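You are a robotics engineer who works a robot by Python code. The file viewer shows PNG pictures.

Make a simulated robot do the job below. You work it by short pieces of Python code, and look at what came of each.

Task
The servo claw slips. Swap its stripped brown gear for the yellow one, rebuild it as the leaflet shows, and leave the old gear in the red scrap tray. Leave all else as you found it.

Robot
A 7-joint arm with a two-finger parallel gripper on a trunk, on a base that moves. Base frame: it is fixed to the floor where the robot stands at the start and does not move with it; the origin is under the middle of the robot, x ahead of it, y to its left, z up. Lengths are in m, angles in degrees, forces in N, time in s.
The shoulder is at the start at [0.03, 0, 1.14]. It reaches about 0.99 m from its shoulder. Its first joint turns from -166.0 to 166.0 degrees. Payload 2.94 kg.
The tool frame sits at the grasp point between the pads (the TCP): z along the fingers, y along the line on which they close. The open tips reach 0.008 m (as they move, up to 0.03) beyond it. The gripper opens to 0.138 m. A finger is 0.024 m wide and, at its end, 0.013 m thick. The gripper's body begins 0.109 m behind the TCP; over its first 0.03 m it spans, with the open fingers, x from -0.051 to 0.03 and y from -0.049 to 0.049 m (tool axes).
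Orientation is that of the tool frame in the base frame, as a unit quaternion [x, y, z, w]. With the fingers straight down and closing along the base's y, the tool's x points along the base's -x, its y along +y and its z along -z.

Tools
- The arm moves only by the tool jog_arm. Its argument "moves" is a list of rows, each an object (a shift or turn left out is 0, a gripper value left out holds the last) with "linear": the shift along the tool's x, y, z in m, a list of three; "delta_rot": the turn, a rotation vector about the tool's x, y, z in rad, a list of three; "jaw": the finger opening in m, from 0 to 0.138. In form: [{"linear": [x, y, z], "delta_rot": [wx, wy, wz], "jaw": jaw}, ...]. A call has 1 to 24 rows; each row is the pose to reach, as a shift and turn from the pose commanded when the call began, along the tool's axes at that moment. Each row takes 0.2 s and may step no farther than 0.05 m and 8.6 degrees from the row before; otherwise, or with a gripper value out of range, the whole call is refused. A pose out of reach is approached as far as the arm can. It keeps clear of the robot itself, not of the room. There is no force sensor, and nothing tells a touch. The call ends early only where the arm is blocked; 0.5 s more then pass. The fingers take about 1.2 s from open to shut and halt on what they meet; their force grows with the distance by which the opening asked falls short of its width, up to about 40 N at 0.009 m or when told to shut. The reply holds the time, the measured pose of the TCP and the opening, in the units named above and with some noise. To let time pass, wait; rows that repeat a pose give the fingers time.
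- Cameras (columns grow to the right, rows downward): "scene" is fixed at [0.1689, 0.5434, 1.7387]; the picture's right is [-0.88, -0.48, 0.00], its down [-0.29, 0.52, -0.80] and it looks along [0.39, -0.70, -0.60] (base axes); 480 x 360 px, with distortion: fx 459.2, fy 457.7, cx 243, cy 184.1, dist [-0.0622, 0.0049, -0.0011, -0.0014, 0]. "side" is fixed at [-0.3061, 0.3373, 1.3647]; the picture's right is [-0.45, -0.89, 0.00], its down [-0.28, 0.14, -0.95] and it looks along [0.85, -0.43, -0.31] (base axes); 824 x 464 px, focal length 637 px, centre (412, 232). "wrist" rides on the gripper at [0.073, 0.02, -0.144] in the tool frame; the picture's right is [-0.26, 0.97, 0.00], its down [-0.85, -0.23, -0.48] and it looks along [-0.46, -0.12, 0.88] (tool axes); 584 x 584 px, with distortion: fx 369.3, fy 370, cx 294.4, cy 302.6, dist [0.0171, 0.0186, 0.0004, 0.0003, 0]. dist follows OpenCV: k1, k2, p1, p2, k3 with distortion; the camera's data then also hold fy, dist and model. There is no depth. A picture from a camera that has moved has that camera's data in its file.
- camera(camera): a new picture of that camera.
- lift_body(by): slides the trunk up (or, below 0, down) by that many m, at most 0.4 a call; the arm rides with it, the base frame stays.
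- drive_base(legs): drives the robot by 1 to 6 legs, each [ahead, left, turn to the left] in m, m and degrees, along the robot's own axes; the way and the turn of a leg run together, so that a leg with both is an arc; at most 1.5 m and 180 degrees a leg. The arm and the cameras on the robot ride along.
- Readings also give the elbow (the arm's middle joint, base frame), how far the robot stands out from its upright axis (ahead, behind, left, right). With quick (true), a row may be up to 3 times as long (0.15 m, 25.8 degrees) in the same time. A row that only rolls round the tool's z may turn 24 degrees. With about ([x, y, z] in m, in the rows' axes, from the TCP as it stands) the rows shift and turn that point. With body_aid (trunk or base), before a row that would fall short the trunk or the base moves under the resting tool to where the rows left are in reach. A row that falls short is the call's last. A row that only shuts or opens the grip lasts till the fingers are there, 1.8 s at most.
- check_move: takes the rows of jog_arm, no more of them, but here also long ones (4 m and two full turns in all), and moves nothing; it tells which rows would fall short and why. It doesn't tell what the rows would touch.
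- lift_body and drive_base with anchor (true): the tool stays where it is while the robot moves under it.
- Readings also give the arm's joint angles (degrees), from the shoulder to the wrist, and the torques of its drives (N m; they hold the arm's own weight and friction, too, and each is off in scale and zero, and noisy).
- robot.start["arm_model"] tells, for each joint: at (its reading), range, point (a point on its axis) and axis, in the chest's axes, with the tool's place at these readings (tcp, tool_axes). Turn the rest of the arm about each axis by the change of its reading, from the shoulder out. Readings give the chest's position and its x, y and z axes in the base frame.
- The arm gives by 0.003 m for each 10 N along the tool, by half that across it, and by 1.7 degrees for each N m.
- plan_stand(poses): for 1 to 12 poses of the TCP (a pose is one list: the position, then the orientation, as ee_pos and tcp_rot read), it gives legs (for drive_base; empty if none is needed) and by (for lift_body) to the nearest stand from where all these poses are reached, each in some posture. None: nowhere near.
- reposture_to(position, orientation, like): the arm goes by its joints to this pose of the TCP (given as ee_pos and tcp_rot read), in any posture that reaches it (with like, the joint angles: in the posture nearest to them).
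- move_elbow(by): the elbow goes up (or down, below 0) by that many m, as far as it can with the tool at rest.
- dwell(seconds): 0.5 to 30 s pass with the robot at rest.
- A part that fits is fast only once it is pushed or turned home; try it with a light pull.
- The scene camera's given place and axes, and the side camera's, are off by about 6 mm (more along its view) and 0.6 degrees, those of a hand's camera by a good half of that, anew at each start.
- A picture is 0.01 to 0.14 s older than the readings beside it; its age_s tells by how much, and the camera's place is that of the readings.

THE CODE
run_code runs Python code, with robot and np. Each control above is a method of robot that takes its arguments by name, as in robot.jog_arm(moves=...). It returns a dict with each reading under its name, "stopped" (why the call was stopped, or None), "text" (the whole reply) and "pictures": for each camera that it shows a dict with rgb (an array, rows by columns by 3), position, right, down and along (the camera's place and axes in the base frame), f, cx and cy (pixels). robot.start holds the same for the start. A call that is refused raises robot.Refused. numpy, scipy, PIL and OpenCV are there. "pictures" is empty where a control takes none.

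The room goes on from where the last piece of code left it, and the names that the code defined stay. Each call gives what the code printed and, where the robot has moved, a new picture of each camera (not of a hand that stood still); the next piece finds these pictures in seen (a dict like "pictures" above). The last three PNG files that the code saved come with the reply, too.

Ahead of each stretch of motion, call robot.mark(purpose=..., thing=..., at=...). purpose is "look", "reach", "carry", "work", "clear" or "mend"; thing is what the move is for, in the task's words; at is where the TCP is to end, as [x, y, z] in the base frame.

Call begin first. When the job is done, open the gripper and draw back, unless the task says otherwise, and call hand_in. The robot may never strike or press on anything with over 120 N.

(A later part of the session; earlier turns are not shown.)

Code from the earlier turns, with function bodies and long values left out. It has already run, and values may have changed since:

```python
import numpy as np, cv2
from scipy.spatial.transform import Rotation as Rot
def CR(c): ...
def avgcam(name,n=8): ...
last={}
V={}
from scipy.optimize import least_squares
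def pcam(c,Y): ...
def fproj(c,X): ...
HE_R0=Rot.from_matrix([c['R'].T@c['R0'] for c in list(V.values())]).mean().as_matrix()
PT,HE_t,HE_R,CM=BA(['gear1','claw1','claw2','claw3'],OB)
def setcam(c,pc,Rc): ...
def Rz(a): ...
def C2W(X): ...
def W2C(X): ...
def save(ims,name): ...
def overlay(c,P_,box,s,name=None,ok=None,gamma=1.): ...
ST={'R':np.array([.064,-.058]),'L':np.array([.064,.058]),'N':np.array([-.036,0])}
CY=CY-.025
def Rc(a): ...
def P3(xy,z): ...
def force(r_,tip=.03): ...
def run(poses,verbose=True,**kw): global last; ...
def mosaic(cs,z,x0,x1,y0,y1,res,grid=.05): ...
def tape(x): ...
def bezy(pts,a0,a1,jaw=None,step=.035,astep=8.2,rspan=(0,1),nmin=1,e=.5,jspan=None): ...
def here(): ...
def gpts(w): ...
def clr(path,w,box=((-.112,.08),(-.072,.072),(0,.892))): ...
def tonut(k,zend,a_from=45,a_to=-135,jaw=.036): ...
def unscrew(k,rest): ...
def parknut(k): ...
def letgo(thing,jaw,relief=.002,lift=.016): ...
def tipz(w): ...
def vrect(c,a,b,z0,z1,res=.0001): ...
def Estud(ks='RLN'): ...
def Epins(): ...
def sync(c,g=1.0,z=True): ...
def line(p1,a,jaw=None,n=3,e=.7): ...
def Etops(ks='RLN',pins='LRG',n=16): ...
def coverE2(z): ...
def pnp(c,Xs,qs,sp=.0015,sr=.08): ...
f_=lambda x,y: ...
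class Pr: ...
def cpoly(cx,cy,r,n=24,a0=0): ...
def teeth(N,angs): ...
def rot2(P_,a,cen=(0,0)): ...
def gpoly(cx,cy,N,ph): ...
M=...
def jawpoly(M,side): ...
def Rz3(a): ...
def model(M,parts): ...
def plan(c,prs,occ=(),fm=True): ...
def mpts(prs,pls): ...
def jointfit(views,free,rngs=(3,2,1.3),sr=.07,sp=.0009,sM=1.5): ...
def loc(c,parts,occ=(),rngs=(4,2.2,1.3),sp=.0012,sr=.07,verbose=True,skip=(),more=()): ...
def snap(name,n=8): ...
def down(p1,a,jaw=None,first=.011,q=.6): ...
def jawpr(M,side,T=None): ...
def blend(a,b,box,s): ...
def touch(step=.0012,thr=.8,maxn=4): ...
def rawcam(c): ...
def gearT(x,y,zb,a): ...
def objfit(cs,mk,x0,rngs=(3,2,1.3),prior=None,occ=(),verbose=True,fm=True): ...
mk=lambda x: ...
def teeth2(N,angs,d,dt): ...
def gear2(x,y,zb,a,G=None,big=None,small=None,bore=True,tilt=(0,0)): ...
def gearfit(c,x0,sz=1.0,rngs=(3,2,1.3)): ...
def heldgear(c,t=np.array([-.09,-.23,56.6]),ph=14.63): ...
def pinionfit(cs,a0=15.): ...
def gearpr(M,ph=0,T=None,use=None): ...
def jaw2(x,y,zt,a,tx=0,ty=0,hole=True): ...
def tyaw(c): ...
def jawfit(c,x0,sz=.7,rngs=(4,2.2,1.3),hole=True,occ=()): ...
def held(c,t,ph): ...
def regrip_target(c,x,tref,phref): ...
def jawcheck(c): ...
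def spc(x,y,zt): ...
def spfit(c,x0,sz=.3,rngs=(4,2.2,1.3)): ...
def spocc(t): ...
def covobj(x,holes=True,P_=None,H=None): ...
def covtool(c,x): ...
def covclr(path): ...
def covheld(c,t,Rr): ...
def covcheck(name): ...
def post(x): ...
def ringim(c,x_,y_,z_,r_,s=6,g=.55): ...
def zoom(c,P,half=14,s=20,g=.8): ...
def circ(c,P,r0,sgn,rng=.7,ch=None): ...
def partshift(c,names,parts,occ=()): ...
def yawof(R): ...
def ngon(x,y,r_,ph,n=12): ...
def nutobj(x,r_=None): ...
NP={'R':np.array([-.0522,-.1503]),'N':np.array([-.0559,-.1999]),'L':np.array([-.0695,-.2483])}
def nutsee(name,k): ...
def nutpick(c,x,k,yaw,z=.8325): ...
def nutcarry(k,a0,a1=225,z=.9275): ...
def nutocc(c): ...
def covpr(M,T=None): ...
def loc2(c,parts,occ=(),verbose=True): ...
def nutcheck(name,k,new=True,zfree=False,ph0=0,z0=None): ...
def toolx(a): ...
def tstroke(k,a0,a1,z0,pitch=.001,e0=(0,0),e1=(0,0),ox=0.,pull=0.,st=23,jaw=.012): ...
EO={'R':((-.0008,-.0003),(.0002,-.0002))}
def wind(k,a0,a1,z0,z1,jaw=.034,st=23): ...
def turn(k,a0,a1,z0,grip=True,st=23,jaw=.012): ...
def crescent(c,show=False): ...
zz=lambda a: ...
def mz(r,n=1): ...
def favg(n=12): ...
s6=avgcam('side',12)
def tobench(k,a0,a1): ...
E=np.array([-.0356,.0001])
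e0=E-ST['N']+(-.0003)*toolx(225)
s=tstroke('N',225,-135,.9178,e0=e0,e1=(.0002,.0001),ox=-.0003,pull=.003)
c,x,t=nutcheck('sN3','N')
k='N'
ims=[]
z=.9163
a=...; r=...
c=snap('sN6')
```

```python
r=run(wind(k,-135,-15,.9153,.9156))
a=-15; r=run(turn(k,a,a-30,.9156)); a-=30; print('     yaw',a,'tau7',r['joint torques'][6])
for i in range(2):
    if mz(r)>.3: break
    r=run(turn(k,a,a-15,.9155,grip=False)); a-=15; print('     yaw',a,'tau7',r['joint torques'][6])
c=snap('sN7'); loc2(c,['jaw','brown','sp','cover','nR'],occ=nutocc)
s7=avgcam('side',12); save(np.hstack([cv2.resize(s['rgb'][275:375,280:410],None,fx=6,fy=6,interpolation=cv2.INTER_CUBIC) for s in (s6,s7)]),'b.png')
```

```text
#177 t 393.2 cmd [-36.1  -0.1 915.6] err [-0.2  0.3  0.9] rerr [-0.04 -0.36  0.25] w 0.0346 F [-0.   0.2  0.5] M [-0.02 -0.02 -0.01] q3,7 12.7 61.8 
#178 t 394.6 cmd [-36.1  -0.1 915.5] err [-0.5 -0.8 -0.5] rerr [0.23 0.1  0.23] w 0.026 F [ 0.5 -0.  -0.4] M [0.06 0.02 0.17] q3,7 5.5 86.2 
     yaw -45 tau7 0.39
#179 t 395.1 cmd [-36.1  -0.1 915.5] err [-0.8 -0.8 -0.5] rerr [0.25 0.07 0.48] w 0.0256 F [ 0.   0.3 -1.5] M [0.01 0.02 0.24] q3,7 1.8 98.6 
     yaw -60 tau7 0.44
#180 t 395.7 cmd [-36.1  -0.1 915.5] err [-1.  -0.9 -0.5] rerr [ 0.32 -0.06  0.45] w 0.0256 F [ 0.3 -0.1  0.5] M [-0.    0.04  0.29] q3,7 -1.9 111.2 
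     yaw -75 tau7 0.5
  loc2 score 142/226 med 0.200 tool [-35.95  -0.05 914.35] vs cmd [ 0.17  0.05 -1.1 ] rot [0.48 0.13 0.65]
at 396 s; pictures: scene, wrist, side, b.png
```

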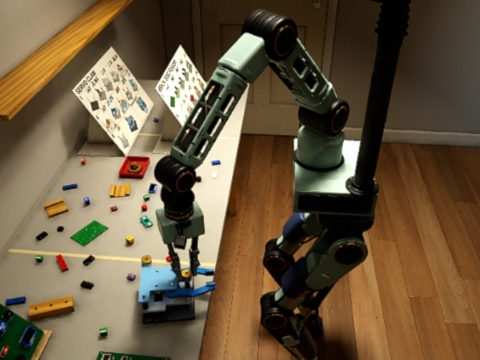

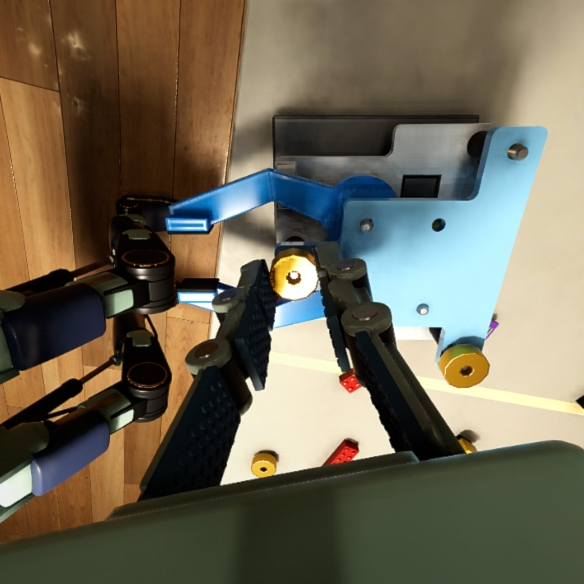

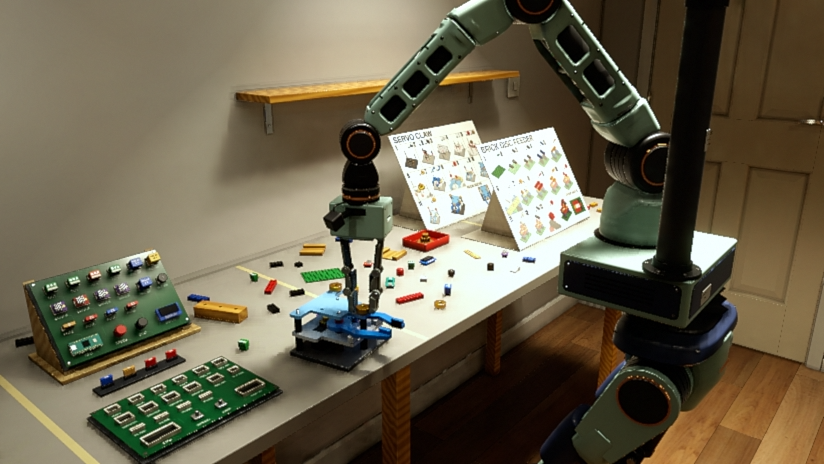

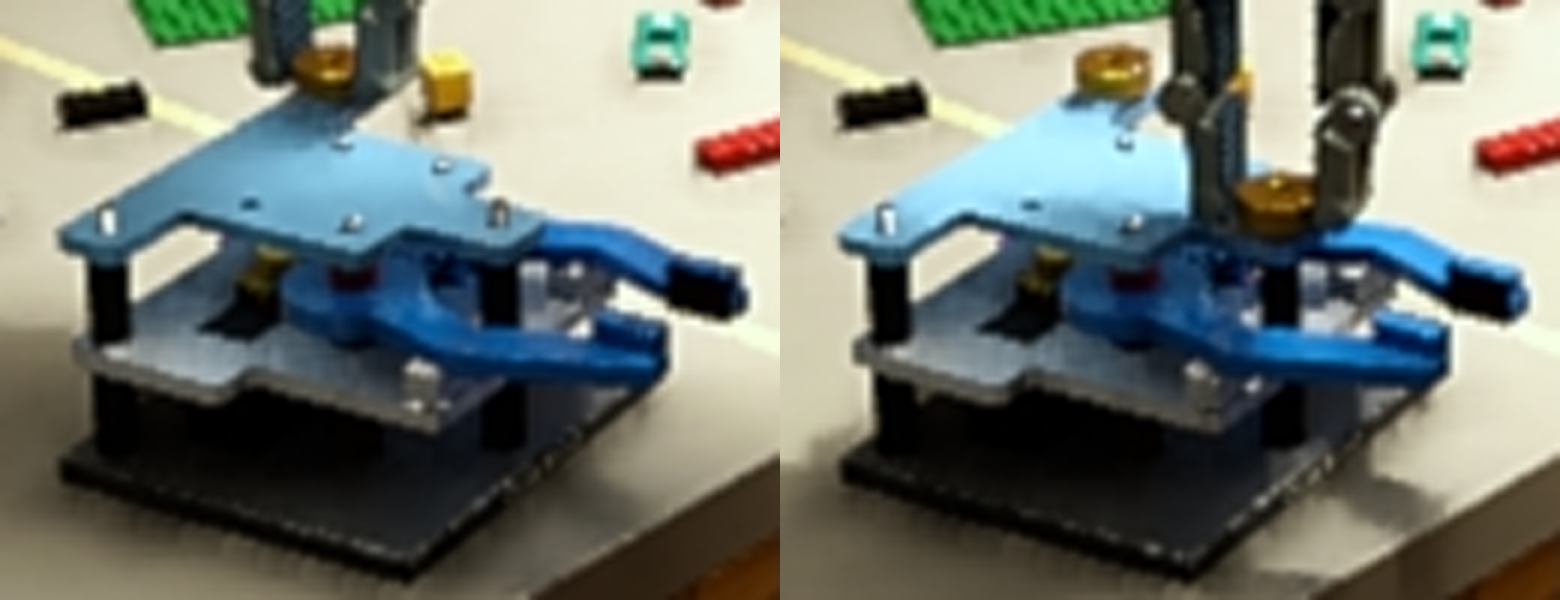

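```python
ON=['R','N']
c=V['pN1']; objfit([c],nutobj,[*NP['L']*1000,805.7,45],rngs=(4,2,1.3),prior=lambda x:np.array([(x[2]-805.7)/.1]),fm=False)
NP['L']=np.array([-.0688,-.2486])
k='L'; r=tobench(k,-75,75)
c,x,t=nutsee('pL0','L')
```

```text
obj [ -68.52 -248.27  805.69   46.04] n 48 med 0.16
#181 t 396.9 cmd [-36.1  -0.1 932. ] err [-1.  -0.5  0.6] rerr [0.51 0.08 0.2 ] w 0.0373 F [ 0.4  0.3 -0.5] M [0.01 0.03 0.04] q3,7 -2.1 111.5 
20 [ 15  23  28  33  36  38  38  42  56  71  87 103 114 124 133 140 137 135 133 132]
#182 t 401.1 cmd [ -68.8 -248.6  850. ] err [-0.5  1.7  0.2] rerr [ 0.25 -0.03  0.23] w 0.0373 F [0.  0.1 0.4] M [0.01 0.07 0.05] q3,7 21.9 -39.7 
  obj [ -69.06 -248.13  805.69   45.91] n 48 med 0.175
  tool [ -70.1  -247.77  850.13] yaw 75.27 nut in tool [ 0.32 -1.18 44.43]
at 401 s; pictures: scene, wrist, side, a.png
```

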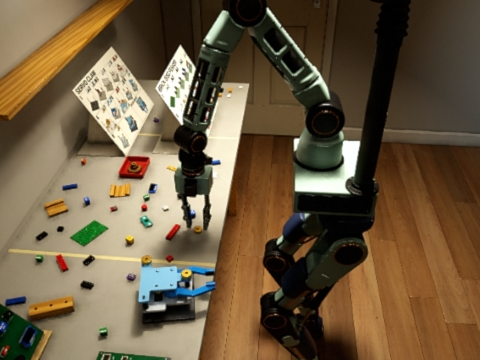

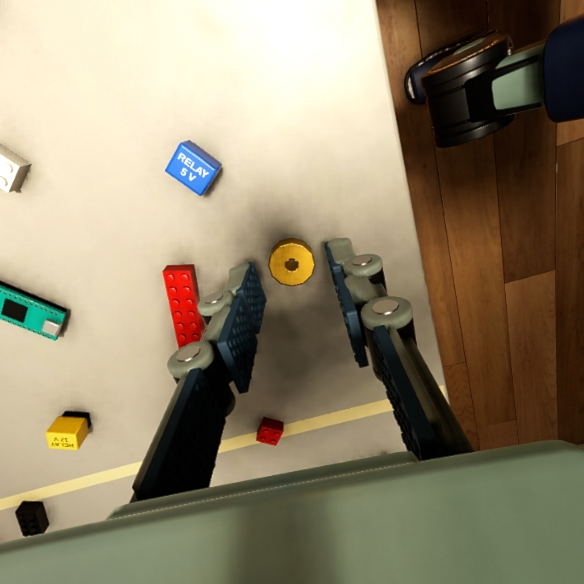

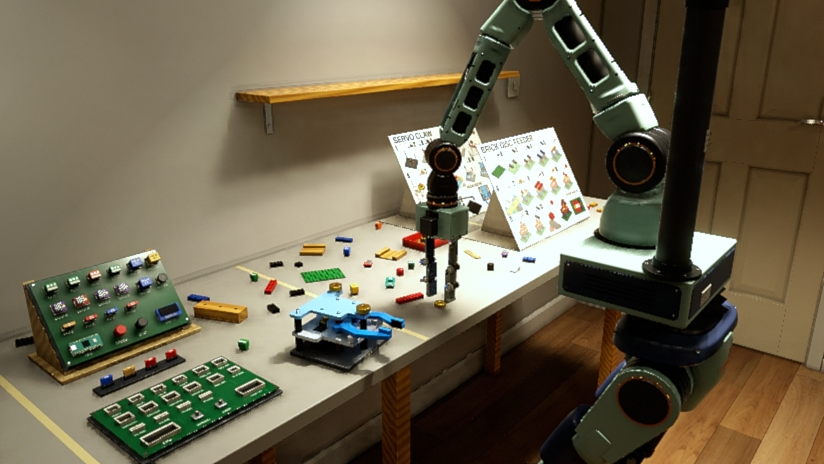

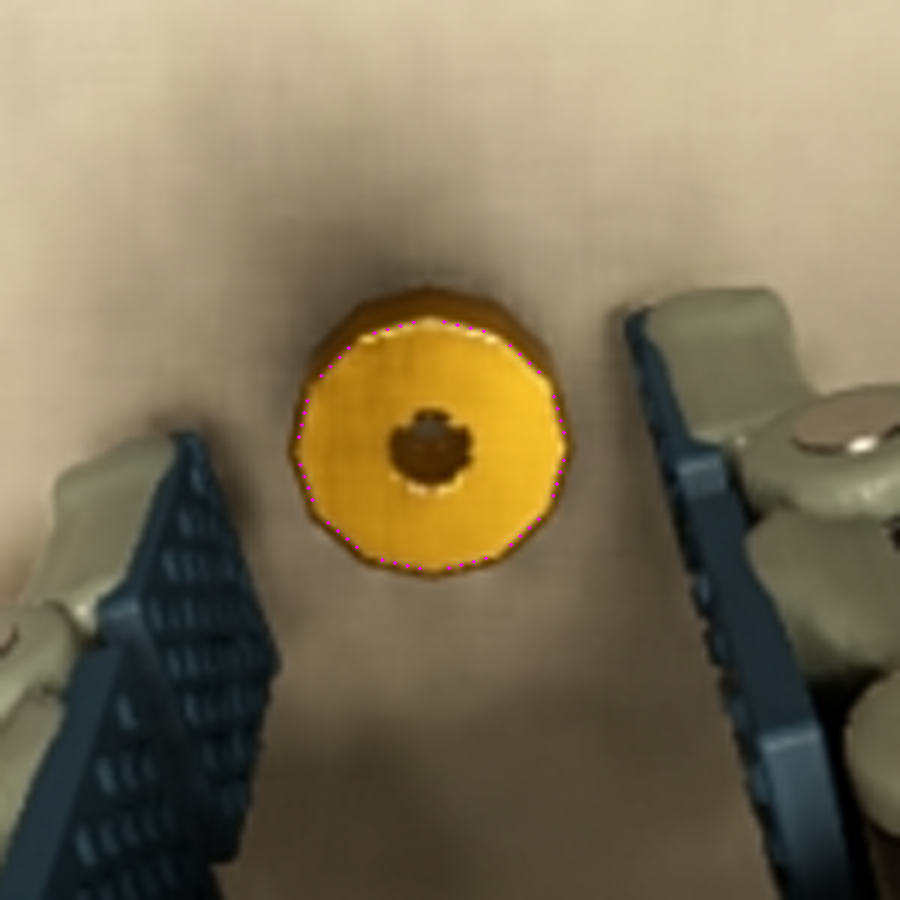

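```python
def nutcarry(k,a0,a1=225,z=.9275):
    h=here(); E=ST[k]+np.array([-.0002,0])
    path=bezy([h,[h[0],h[1],.90],[h[0],h[1],.985],[*E,.99],[*E,.96],[*E,z+.007]],a0,a1,None,step=.04,astep=8.4,rspan=(.02,1))
    path+=[(P3(E,z+dz),Rc(a1),None) for dz in (.003,.0012,.0004,0,0)]
    cl=clr(path[:-6],.026,box=((-.112,.08),(-.072,.072),(0,.892))); print(len(path),cl); assert cl.min()>5
    robot.mark(purpose='carry',thing='brass thumb nut',at=[float(a) for a in P3(ST[k],.920)])
    return run(path)
c,x,tN=nutpick(c,x,'L',75)
assert 0.025<last['width']<0.027 and abs(tN[0])<1.5
r=nutcarry('L',75)
c,x,t=nutcheck('sL0','L')
```

```text
#183 t 402.8 cmd [ -67.8 -249.   832.5] err [-0.4  0.  -1.1] rerr [ 0.25 -0.03  0.07] w 0.0257 F [ 0.2  0.2 -0.3] M [-0.01  0.03  0.01] q3,7 19.3 -38.1 
  obj [ -68.74 -249.76  805.69   45.53] n 47 med 0.124
  tool [ -68.4  -249.48  829.5 ] yaw 75.2 nut in tool [ 0.5   0.21 23.81]
24 [131 143 147 138 121 103  82  61  42  34  37  38  39  39  37  33  28  18]
#184 t 407.8 cmd [ 63.8  58.  927.5] err [ 0.9 -0.8 -0.1] rerr [-0.01  0.11  0.05] w 0.0257 F [-0.1 -0.   0.2] M [-0.   -0.02 -0.01] q3,7 55.3 -161.9 
  loc2 score 53/100 med 0.075 tool [ 64.45  60.12 926.84] vs cmd [ 0.65  2.12 -0.66] rot [-0.12  0.13  0.07]
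  obj [  64.65   60.09  903.02 -137.66] n 48 med 0.166
  nut in tool [ 0.19  0.17 23.82] off stud [0.65 2.09] phase -2.74
at 408 s; pictures: scene, wrist, side, a.png
```

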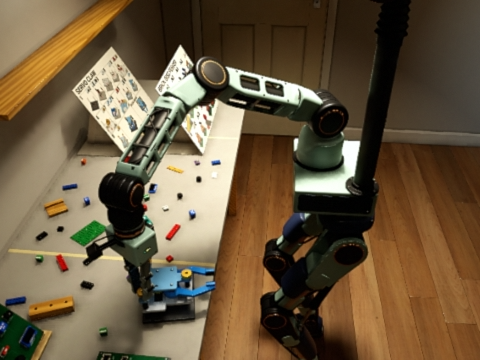

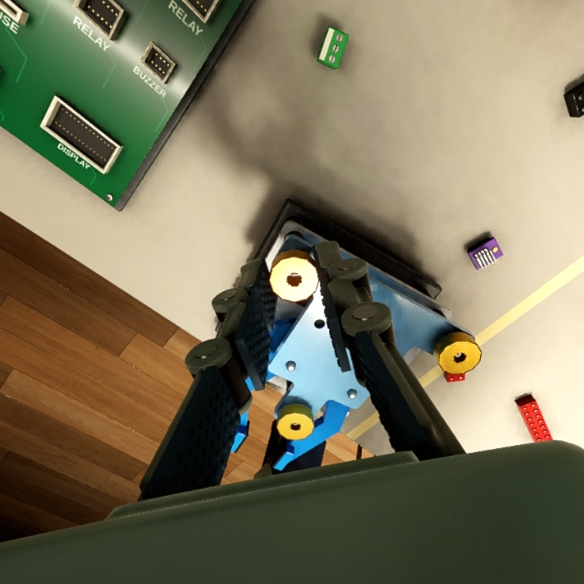

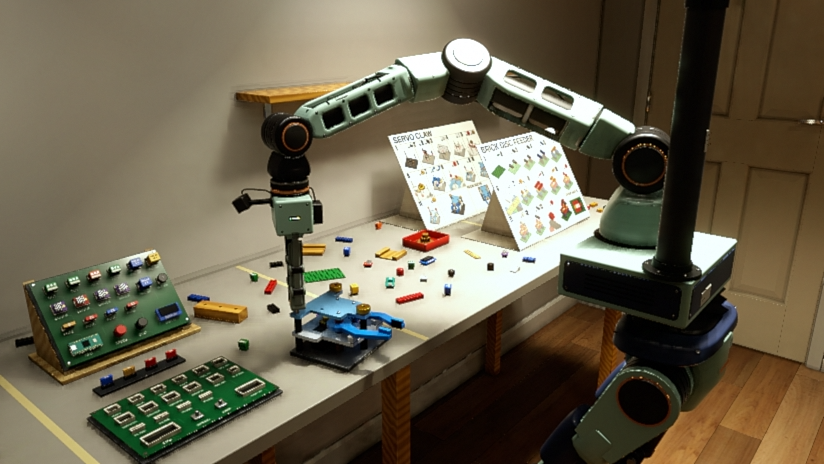

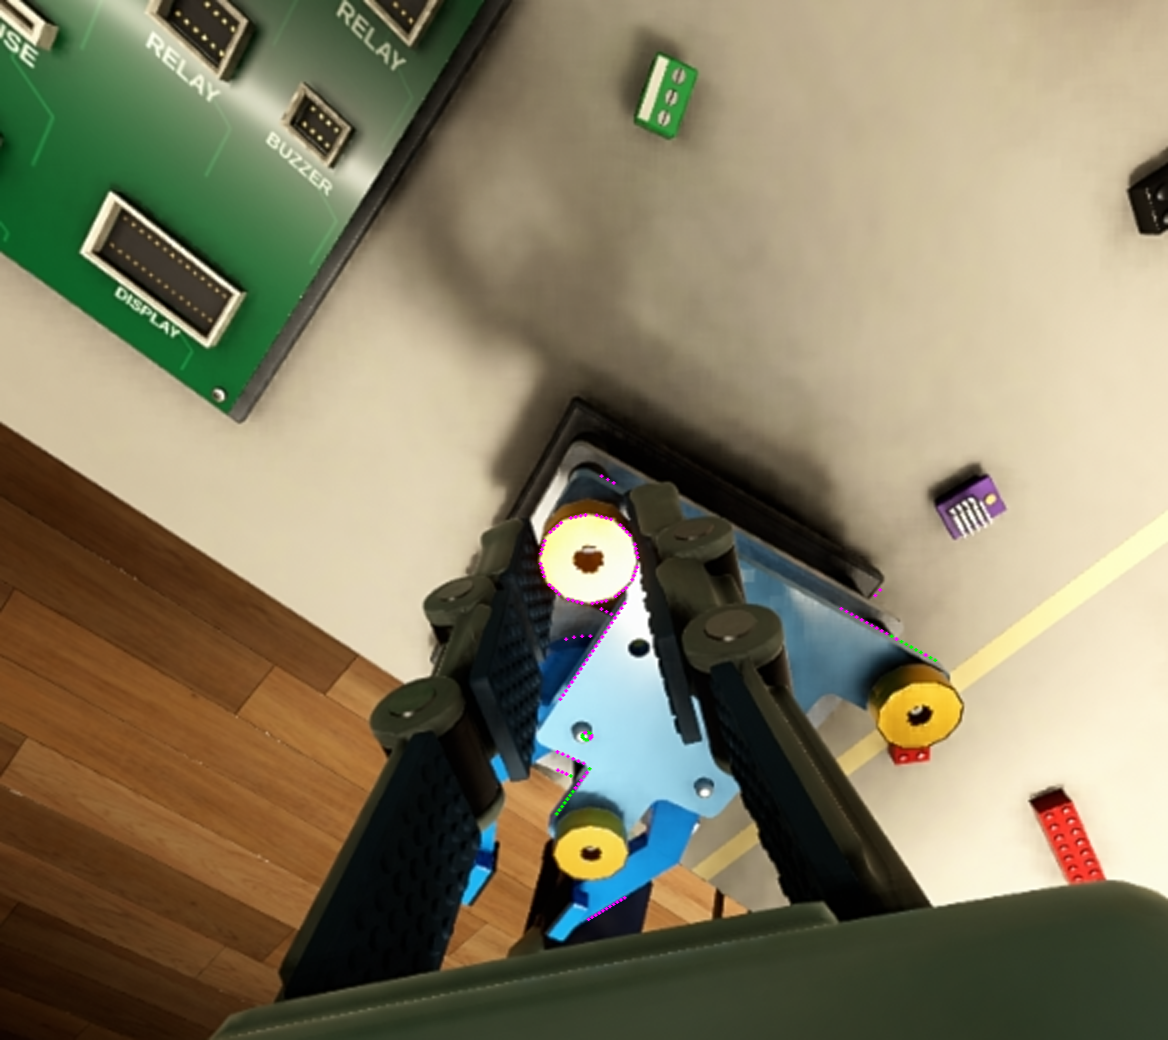

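```python
def ptloc(c,nuts=True,verbose=True):
    if 'pos0' not in c: c['pos0']=c['position'].copy(); c['R0']=CR(c)
    R0=c['R0']@HE_R0.T; p0=c['cp'].copy()
    def cam(x):
        R=Rot.from_rotvec(x[3:]).as_matrix()@R0; return p0+x[:3]+R@HE_t,R@HE_R
    x=np.zeros(6)
    for it in range(3):
        setcam(c,*cam(x)); X=[];Q=[]
        for P,r0,sg,ch,rg in [((-.1,24,879.3),1.7,-1,np.array([1.,0,0]),1.2),((-.2,-24,879.3),1.7,-1,np.array([1.,0,0]),1.2),((36.1,24,876.6),3.4,1,None,1.4)]:
            a=circ(c,P,r0,sg,rng=rg if it==0 else .8,ch=ch); X.append(P); Q.append(fproj(c,C2W(np.array([a[0],a[1],P[2]])/1000)[None])[0])
            if it==2 and verbose: print('   ',P,np.round(a,2))
        if nuts:
            for kk,P in NUTP.items():
                xx,med,n=min([objfit([c],nutobj,[*P,ph],rngs=(3,2,1.3),prior=lambda y:np.array([(y[2]-P[2])/.05]),fm=False,verbose=False) for ph in (0,10,20)],key=lambda o:o[1])
                X.append(P); Q.append(fproj(c,C2W(xx[:3]/1000)[None])[0])
                if it==2 and verbose: print('   ',P,np.round(xx,2),round(med,2),n)
        Xw=np.array([C2W(np.array(P)/1000) for P in X]); Q=np.array(Q)
        def f(x):
            pc,Rc_=cam(x); return np.r_[(pcam(c,(Xw-pc)@Rc_)-Q).ravel()/.25,x[:3]/.0015,x[3:]/np.radians(.08)]
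        x=least_squares(f,x,x_scale=1e-3).x
    setcam(c,*cam(x)); print('  tool',np.round(W2C(c['tp'])*1000,2),'vs cmd',np.round(x[:3]@Rz(CY)*1000,2),'res',np.round(f(x)[:-6]*.25,2))
NUTP={}
for kk,views in (('R',['sN0','sN1','sN6']),('N',[])):
    for v in views:
        print(v,min([objfit([V[v]],nutobj,[*ST[kk]*1000,887.7,ph],rngs=(3,2,1.3),prior=lambda y:np.array([(y[2]-887.7)/.05]),fm=False,verbose=False) for ph in (0,10,20)],key=lambda o:o[1]))
NUTP={'R':(64.,-58.,887.7),'N':(-36.1,0.2,887.7)}
c=V['sL0']; ptloc(c)
for zt_ in (24,26.5):
    p=W2C(c['tp']+c['tR']@np.array([0,0,zt_/1000]))*1000
    x,med,n=objfit([c],lambda x:nutobj(x,x[4]),[*p,tyaw(c),12.45],rngs=(3,2,1.3),prior=lambda x:np.array([(x[2]-p[2])/.05]),fm=False); print('   in tool',np.round(c['tR'].T@(C2W(x[:3]/1000)-c['tp'])*1000,2))
for v in ['pR1','pN1','pL1']:
    cc=V[v]; p=W2C(cc['tp']+cc['tR']@np.array([0,0,.0265]))*1000
    x,med,n=objfit([cc],lambda x:nutobj(x,x[4]),[*p,tyaw(cc),12.45],rngs=(3,2,1.3),prior=lambda x:np.array([(x[2]-p[2])/.05]),fm=False); print('   ',v,'in tool',np.round(cc['tR'].T@(C2W(x[:3]/1000)-cc['tp'])*1000,2))
for v in ['nL_t5','nL_t1']:
    cc=V[v]; print(v); ptloc(cc,nuts=False)
overlay(c,mpts(model(M,['jaw','sp','cover']),plan(c,model(M,['jaw','sp','cover']),nutocc(c),False))[0],(200,180,500,480),3,'a.png')
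```

```text
sN0 (array([ 63.6617, -58.9405, 887.7003,   4.6572]), 0.1871779020533395, 36)
sN1 (array([ 63.7713, -58.9835, 887.7002,  26.3898]), 0.3742663419133029, 32)
sN6 (array([ 63.5278, -59.3185, 887.7007,  24.0335]), 0.40198659121535607, 32)
    (-0.1, 24, 879.3) [-0.04 23.79  1.73]
    (-0.2, -24, 879.3) [ -0.01 -23.73   1.57]
    (36.1, 24, 876.6) [36.29 24.41  3.24]
    (64.0, -58.0, 887.7) [ 63.74 -58.27 887.7    5.85] 0.15 31
    (-36.1, 0.2, 887.7) [-36.27  -0.09 887.7   16.41] 0.08 32
  tool [ 64.15  58.2  925.53] vs cmd [ 0.35  0.2  -1.97] res [-0.33 -0.06  0.17  0.34  0.4   0.51 -0.02 -0.5  -0.24 -0.31]
  obj [  64.3    58.2   901.53 -134.59   12.29] n 47 med 0.105
   in tool [ 0.16  0.14 24.  ]
  obj [  63.3    57.64  899.03 -134.44   12.48] n 46 med 0.112
   in tool [-0.94 -0.17 26.5 ]
  obj [ -49.99 -151.    806.09  135.46   12.48] n 35 med 0.118
    pR1 in tool [-0.25 -0.02 26.5 ]
  obj [ -56.52 -200.08  805.72   76.35   12.54] n 48 med 0.086
    pN1 in tool [-0.18 -0.13 26.5 ]
  obj [ -68.11 -248.68  803.01   75.79   12.58] n 46 med 0.083
    pL1 in tool [-0.69 -0.13 26.5 ]
nL_t5
    (-0.1, 24, 879.3) [-0.19 24.01  1.69]
    (-0.2, -24, 879.3) [ -0.03 -23.97   1.62]
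    (36.1, 24, 876.6) [36.04 23.96  3.25]
  tool [ 64.25  59.22 921.51] vs cmd [0.25 1.22 0.01] res [ 0.08 -0.09 -0.1   0.19  0.   -0.1 ]
nL_t1
    (-0.1, 24, 879.3) [-0.12 24.06  1.7 ]
    (-0.2, -24, 879.3) [ -0.24 -23.95   1.63]
    (36.1, 24, 876.6) [36.15 23.91  3.3 ]
  tool [ 63.94  58.3  916.16] vs cmd [-0.06  0.3  -0.14] res [ 0.1   0.01  0.09 -0.01 -0.18 -0.01]
at 408 s; pictures: a.png
```

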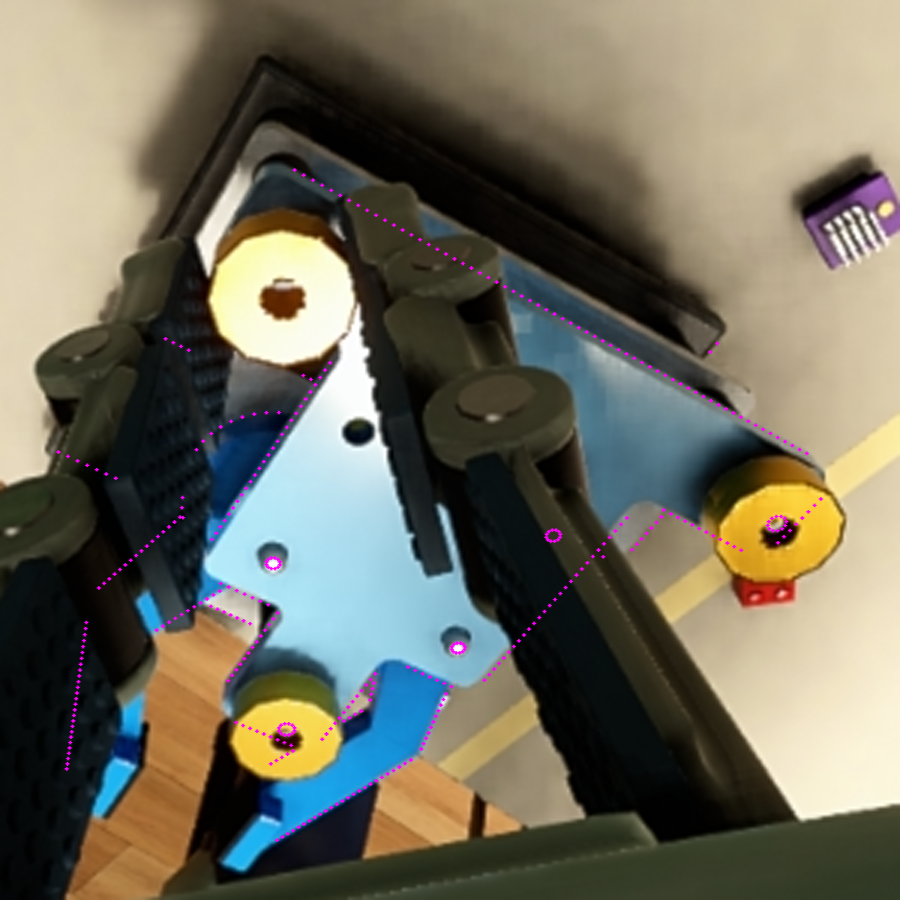

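```python
tN=np.array([-.55,-.05,25.7]); E=np.array([.0639,.0578])
r=run([(P3(E,z),Rc(225),None) for z in (.9255,.9238,.9222,.9205,.9205)])
if force(r)[0][2]<2.5: r=run([(P3(E,z),Rc(225),None) for z in (.919,.9174,.9174)])
c=snap('sL1'); ptloc(c,verbose=False); print(crescent(c))
ims=[]
for k_ in ['sR2','sN2','sL1']:
    im=cv2.resize(V[k_]['rgb'][245:305,264:324],None,fx=6,fy=6,interpolation=cv2.INTER_CUBIC).astype(np.uint8).copy()
    cv2.putText(im,k_,(5,20),0,.7,(255,0,255),2); ims.append(im)
save(np.hstack(ims),'a.png')
```

```text
#185 t 408.9 cmd [ 63.9  57.8 920.5] err [-0.7  1.1 -0.9] rerr [-0.12  0.1  -0.11] w 0.0257 F [-0.1 -0.  -0.2] M [ 0.01 -0.02  0.02] q3,7 55.0 -161.7 
#186 t 409.6 cmd [ 63.9  57.8 917.4] err [0.1 1.2 1.7] rerr [-0.12  0.1  -0.11] w 0.0257 F [-0.8 -0.9 -0.4] M [0.   0.02 0.06] q3,7 54.9 -161.7 
  tool [ 63.6   57.85 916.8 ] vs cmd [-0.3   0.05 -0.6 ] res [-0.34 -0.05  0.15  0.44  0.32  0.41 -0.01 -0.46 -0.14 -0.33]
(13.6, np.float64(15.0))
at 410 s; pictures: scene, wrist, side, a.png
```

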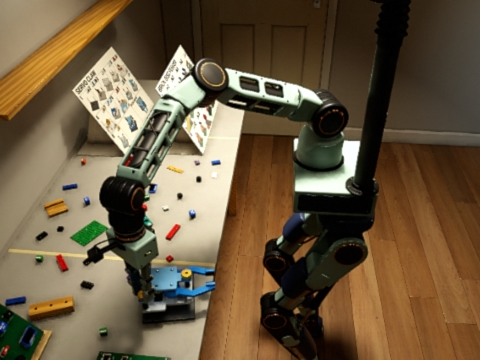

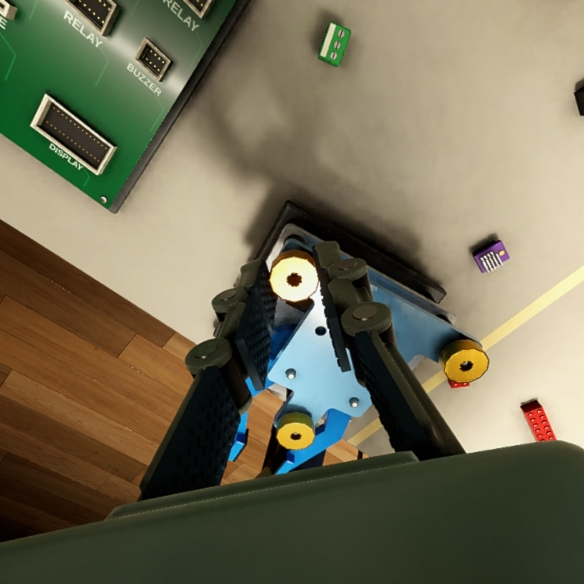

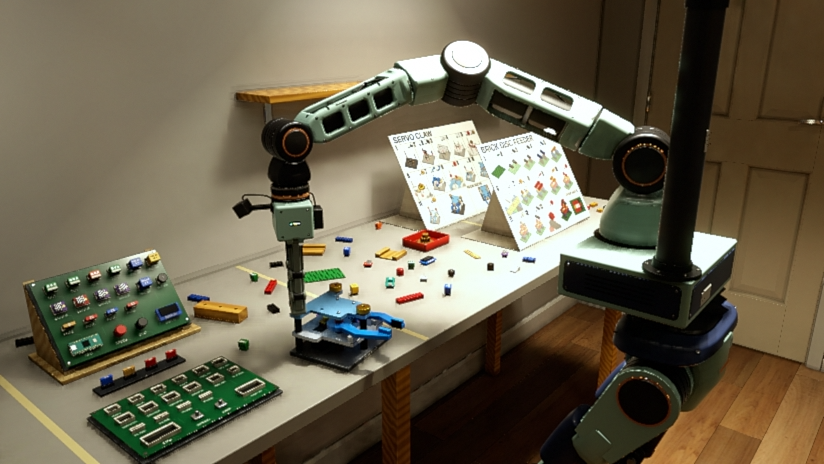

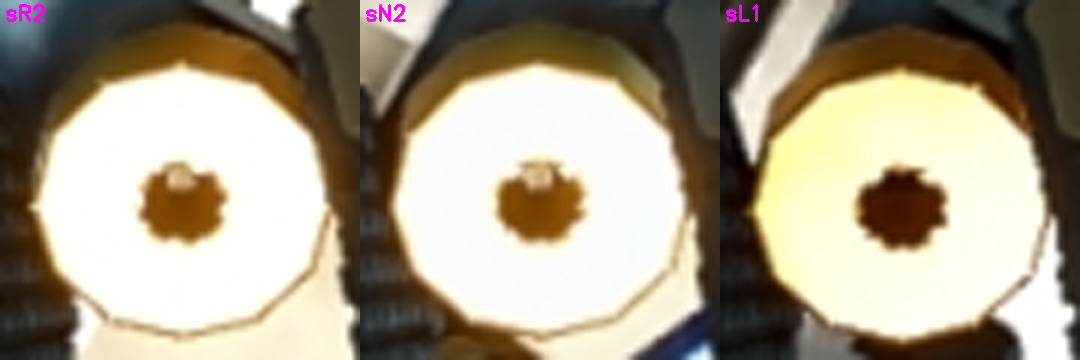

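```python
r=run([(P3(E,z),Rc(225),None) for z in (.9154,.9154)])
c=snap('sL2'); ptloc(c,verbose=False); print(crescent(c))
if 1.2<force(r)[0][2]<8:
    robot.mark(purpose='work',thing='brass thumb nut',at=[float(a) for a in P3(ST['L'],.915)])
    e0=E-ST['L']+(-.0004)*toolx(225)
    s=tstroke('L',225,-135,.9154,e0=e0,e1=(-.0001,-.0002),ox=-.0004,pull=.0028)
    r=run(s+[s[-1]])
    c=snap('sL3'); ptloc(c,verbose=False); print(crescent(c))
ims=[]
for k_ in ['sN2','sN3','sL2','sL3']:
    if k_ not in V: continue
    im=cv2.resize(V[k_]['rgb'][245:305,264:324],None,fx=6,fy=6,interpolation=cv2.INTER_CUBIC).astype(np.uint8).copy()
    cv2.putText(im,k_,(5,20),0,.7,(255,0,255),2); ims.append(im)
save(np.hstack(ims),'a.png')
```

```text
#187 t 410.1 cmd [ 63.9  57.8 915.4] err [0.1 1.2 3.6] rerr [-0.12  0.1  -0.11] w 0.0257 F [-0.3 -0.7  3.4] M [-0.01  0.01  0.01] q3,7 54.9 -161.7 
  tool [ 63.58  57.81 916.78] vs cmd [-0.32  0.01  1.38] res [-0.36 -0.08  0.18  0.47  0.3   0.44  0.04 -0.46 -0.18 -0.34]
(13.6, np.float64(15.1))
#188 t 413.8 cmd [ 64.2  58.1 917.2] err [-0.8  0.2  1.4] rerr [ 0.13 -0.22 -0.27] w 0.0257 F [ 1.   0.4 -0.9] M [ 0.07 -0.02  0.04] q3,7 -16.0 163.9 
  tool [ 64.5   58.01 916.85] vs cmd [ 0.32 -0.07 -0.35] res [-0.32  0.13  0.03  0.2  -0.24  0.95  0.36 -0.71  0.16 -0.59]
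(8.4, np.float64(14.6))
at 414 s; pictures: scene, wrist, side, a.png
```

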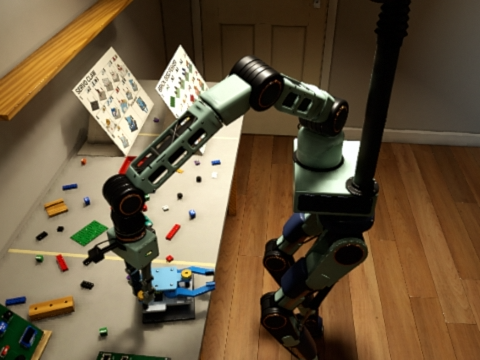

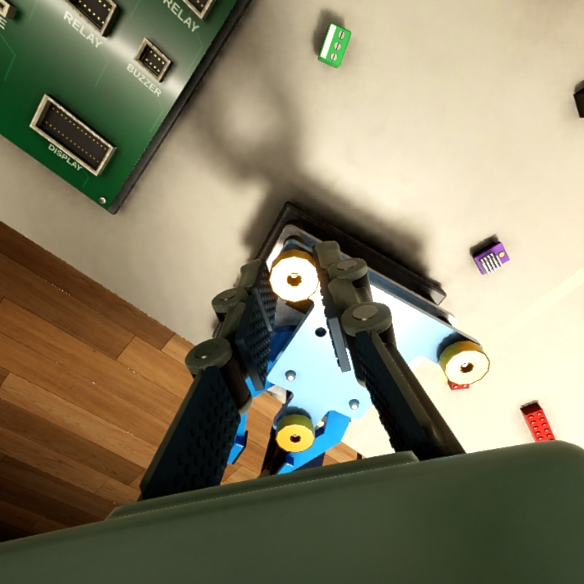

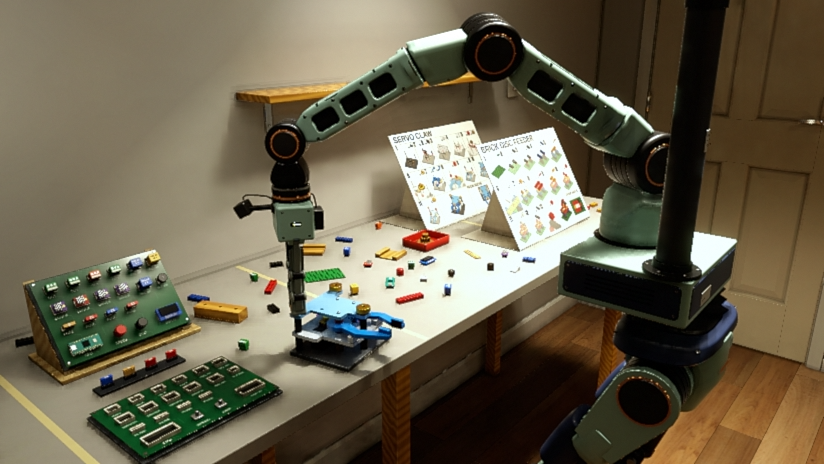

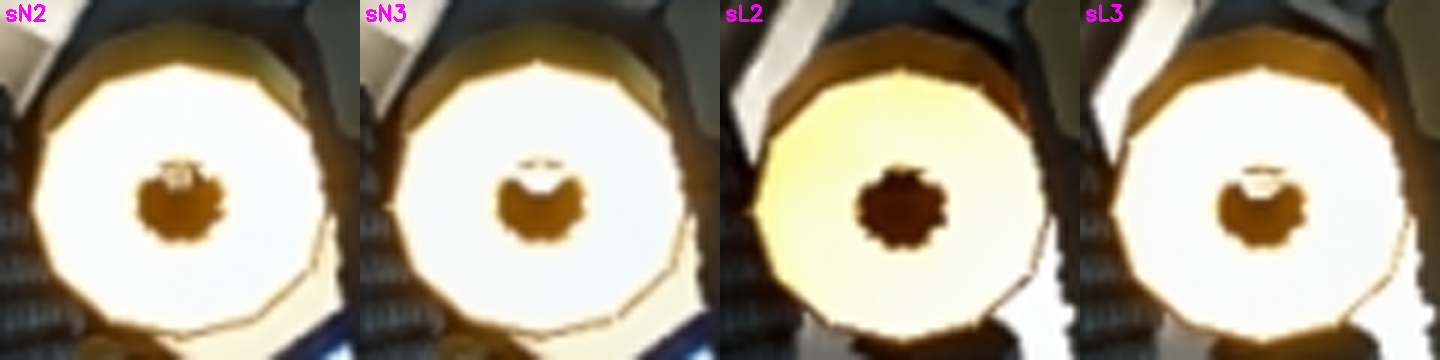

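```python
EO['L']=((-.0002,-.0002),(-.0001,-.0001)); k='L'
z=.9178
r=run(wind(k,-135,225,.9172,z)); r=run(turn(k,225,-135,z)); c=snap('sL4'); print(crescent(c))
z-=.001
r=run(wind(k,-135,225,z,z)); r=run(turn(k,225,-135,z)); c=snap('sL5'); print(crescent(c))
ptloc(c,verbose=False)
ims=[]
for k_ in ['nL0','nL_t1','sL3','sL4','sL5']:
    im=cv2.resize(V[k_]['rgb'][245:305,264:324],None,fx=5,fy=5,interpolation=cv2.INTER_CUBIC).astype(np.uint8).copy()
    cv2.putText(im,k_,(5,20),0,.7,(255,0,255),2); ims.append(im)
save(np.hstack(ims),'a.png')
```

```text
#189 t 417.9 cmd [ 63.8  57.8 917.8] err [-1.4 -0.6  0.4] rerr [ 0.25 -0.21 -0.02] w 0.0344 F [ 0.1  0.1 -0.1] M [ 0.03 -0.01 -0.04] q3,7 56.2 -160.9 
#190 t 422.1 cmd [ 63.9  57.9 916.8] err [-1.3 -0.3  0.2] rerr [ 0.01 -0.11 -0.11] w 0.026 F [ 0.4 -0.4  0.4] M [ 0.01  0.02 -0.02] q3,7 -15.5 163.8 
(7.2, np.float64(14.8))
#191 t 426.2 cmd [ 63.8  57.8 916.8] err [-0.7  0.4  0.2] rerr [ 0.15 -0.33  0.37] w 0.0343 F [-0.2 -0.   0.1] M [0.03 0.03 0.06] q3,7 55.2 -161.4 
#192 t 430.5 cmd [ 63.9  57.9 915.8] err [ 0.1 -0.1 -0.5] rerr [-0.11 -0.01 -0.43] w 0.0258 F [-0.1  0.1 -0.5] M [-0.   -0.01 -0.06] q3,7 -15.5 164.0 
(6.5, np.float64(14.8))
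  tool [ 64.23  58.3  913.87] vs cmd [ 0.33  0.4  -1.93] res [-0.28  0.03  0.22  0.58  0.25  0.38 -0.07 -0.63 -0.13 -0.35]
at 431 s; pictures: scene, wrist, side, a.png
```

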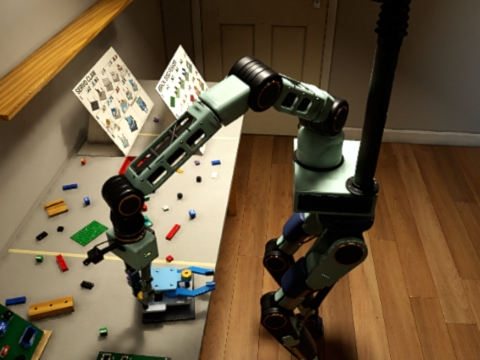

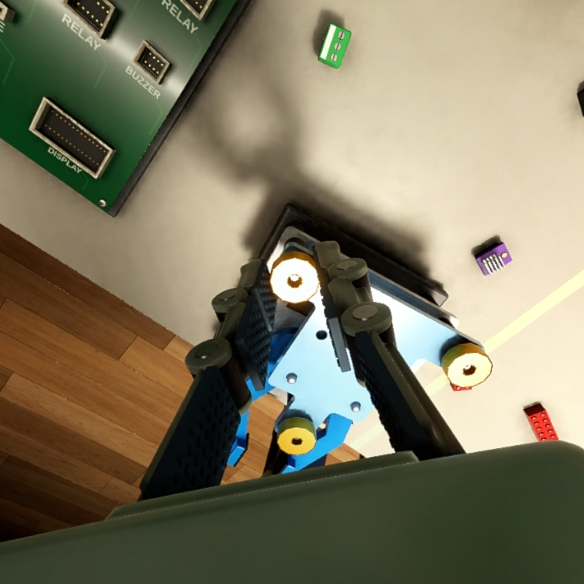

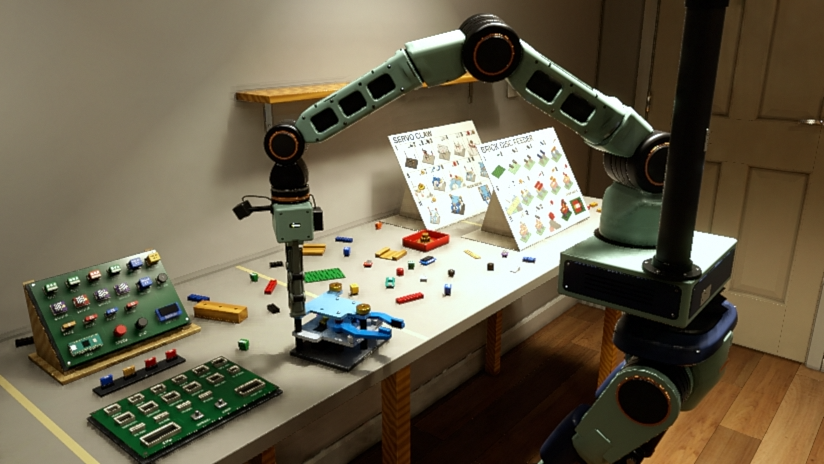

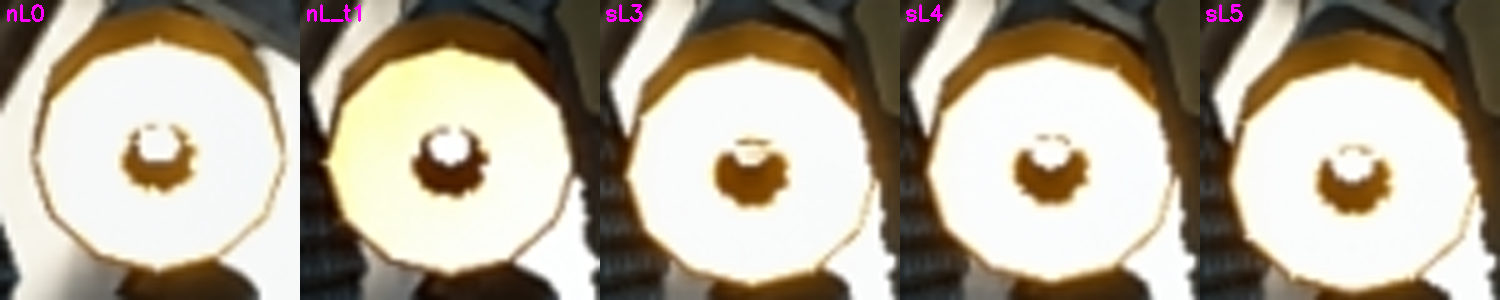

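```python
z=.9166
r=run(wind(k,-135,225,.9158,z)); r=run(turn(k,225,-75,z)); a=-75; print('     yaw',a,'tau7',r['joint torques'][6])
if mz(r)<.27:
    r=run(turn(k,-75,-135,zz(-75),grip=False)); a=-135; print('     yaw',a,'tau7',r['joint torques'][6])
c=snap('sL6'); print(crescent(c)); ptloc(c,verbose=False)
```

```text
#193 t 434.6 cmd [ 63.8  57.8 916.6] err [-2.   0.1  1.1] rerr [-0.1  -0.12  0.3 ] w 0.0345 F [ 0.2  0.2 -0.1] M [0.02 0.   0.11] q3,7 56.6 -161.2 
#194 t 438.5 cmd [ 63.9  57.9 915.8] err [-0.1 -0.6  0.3] rerr [ 0.    0.   -0.31] w 0.0257 F [ 2.  -2.2  0. ] M [0.01 0.04 0.09] q3,7 -2.3 111.0 
     yaw -75 tau7 0.29
#195 t 439.4 cmd [ 63.9  57.9 915.6] err [-0.5 -0.4  1.2] rerr [-0.23 -0.02  0.21] w 0.0257 F [-0.4 -2.2 -0.3] M [0.08 0.02 0.1 ] q3,7 -15.6 163.7 
     yaw -135 tau7 0.32
(6.0, np.float64(14.8))
  tool [ 63.93  57.72 915.43] vs cmd [ 0.03 -0.18 -0.17] res [-0.28 -0.01  0.01  0.04 -0.14  1.02  0.43 -0.46 -0.05 -0.65]
at 439 s; pictures: scene, wrist, side
```

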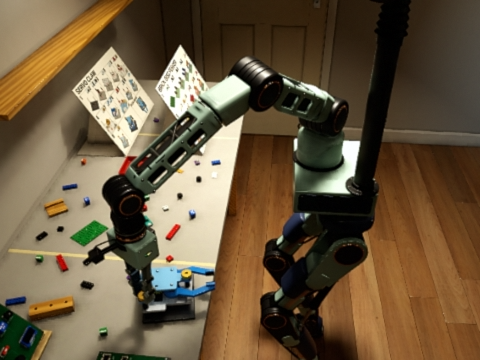

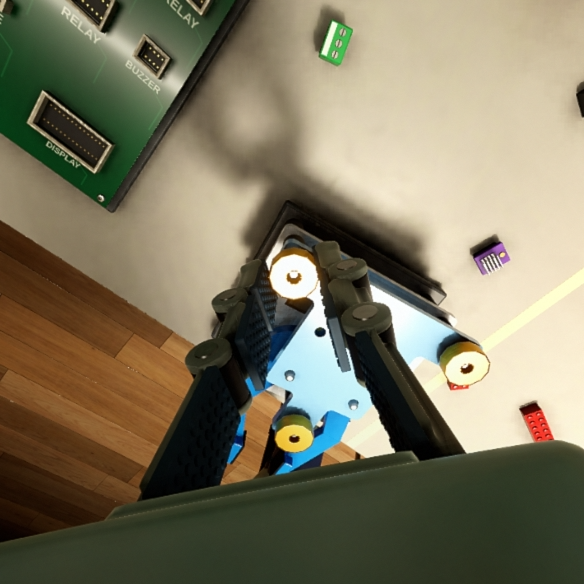

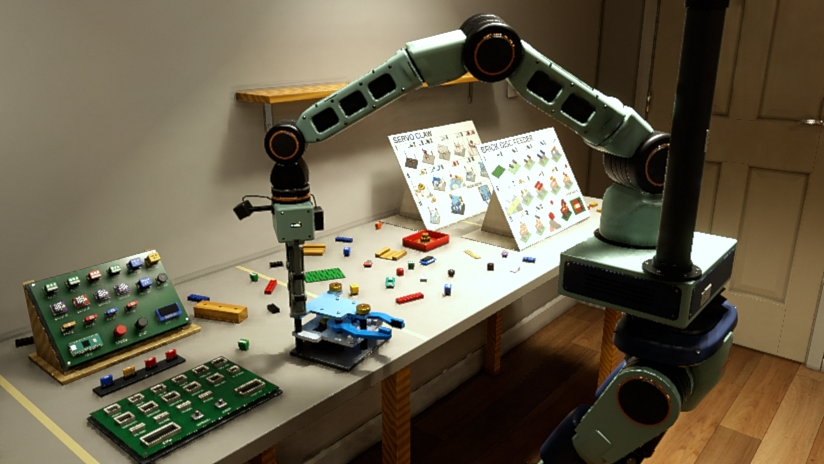

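```python
r=run(wind(k,-135,105,.9156,.9158))
a=105; r=run(turn(k,a,a-69,.9158)); a-=69; print('     yaw',a,'tau7',r['joint torques'][6]); H=[mz(r)]
while a>-112 and not (H[-1]>.28 and np.mean(H[-2:])>.24):
    r=run(turn(k,a,a-22,.9158-.001*(105-a)/360,grip=False)); a-=22; H.append(mz(r)); print('     yaw',a,'tau7',r['joint torques'][6])
c=snap('sL7'); loc2(c,['jaw','brown','sp','cover','nR','nN'],occ=nutocc)
s8=avgcam('side',12); save(np.hstack([cv2.resize(s['rgb'][275:375,280:410],None,fx=6,fy=6,interpolation=cv2.INTER_CUBIC) for s in (s7,s8)]),'b.png')
```

```text
#196 t 442.5 cmd [ 63.8  57.8 915.8] err [-0.1 -0.5  0.3] rerr [0.12 0.23 0.31] w 0.0345 F [-0.   0.1 -0.3] M [ 0.01 -0.04  0.09] q3,7 35.9 -50.3 
#197 t 444.2 cmd [ 63.9  57.9 915.6] err [-1.1 -0.1  2. ] rerr [ 0.23 -0.11  0.22] w 0.0259 F [-2.3 -0.1  2. ] M [-0.02 -0.02  0.25] q3,7 22.4 12.2 
     yaw 36 tau7 0.45
#198 t 444.8 cmd [ 63.9  57.9 915.5] err [-1.1  0.   2. ] rerr [ 0.23 -0.04  0.11] w 0.0259 F [-2.1 -0.2  2.4] M [-0.03 -0.01  0.32] q3,7 17.5 31.8 
     yaw 14 tau7 0.52
  loc2 score 155/293 med 0.200 tool [ 62.48  57.42 916.69] vs cmd [-1.38 -0.44  1.14] rot [ 0.17 -0.06  0.29]
at 445 s; pictures: scene, wrist, side, b.png
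```

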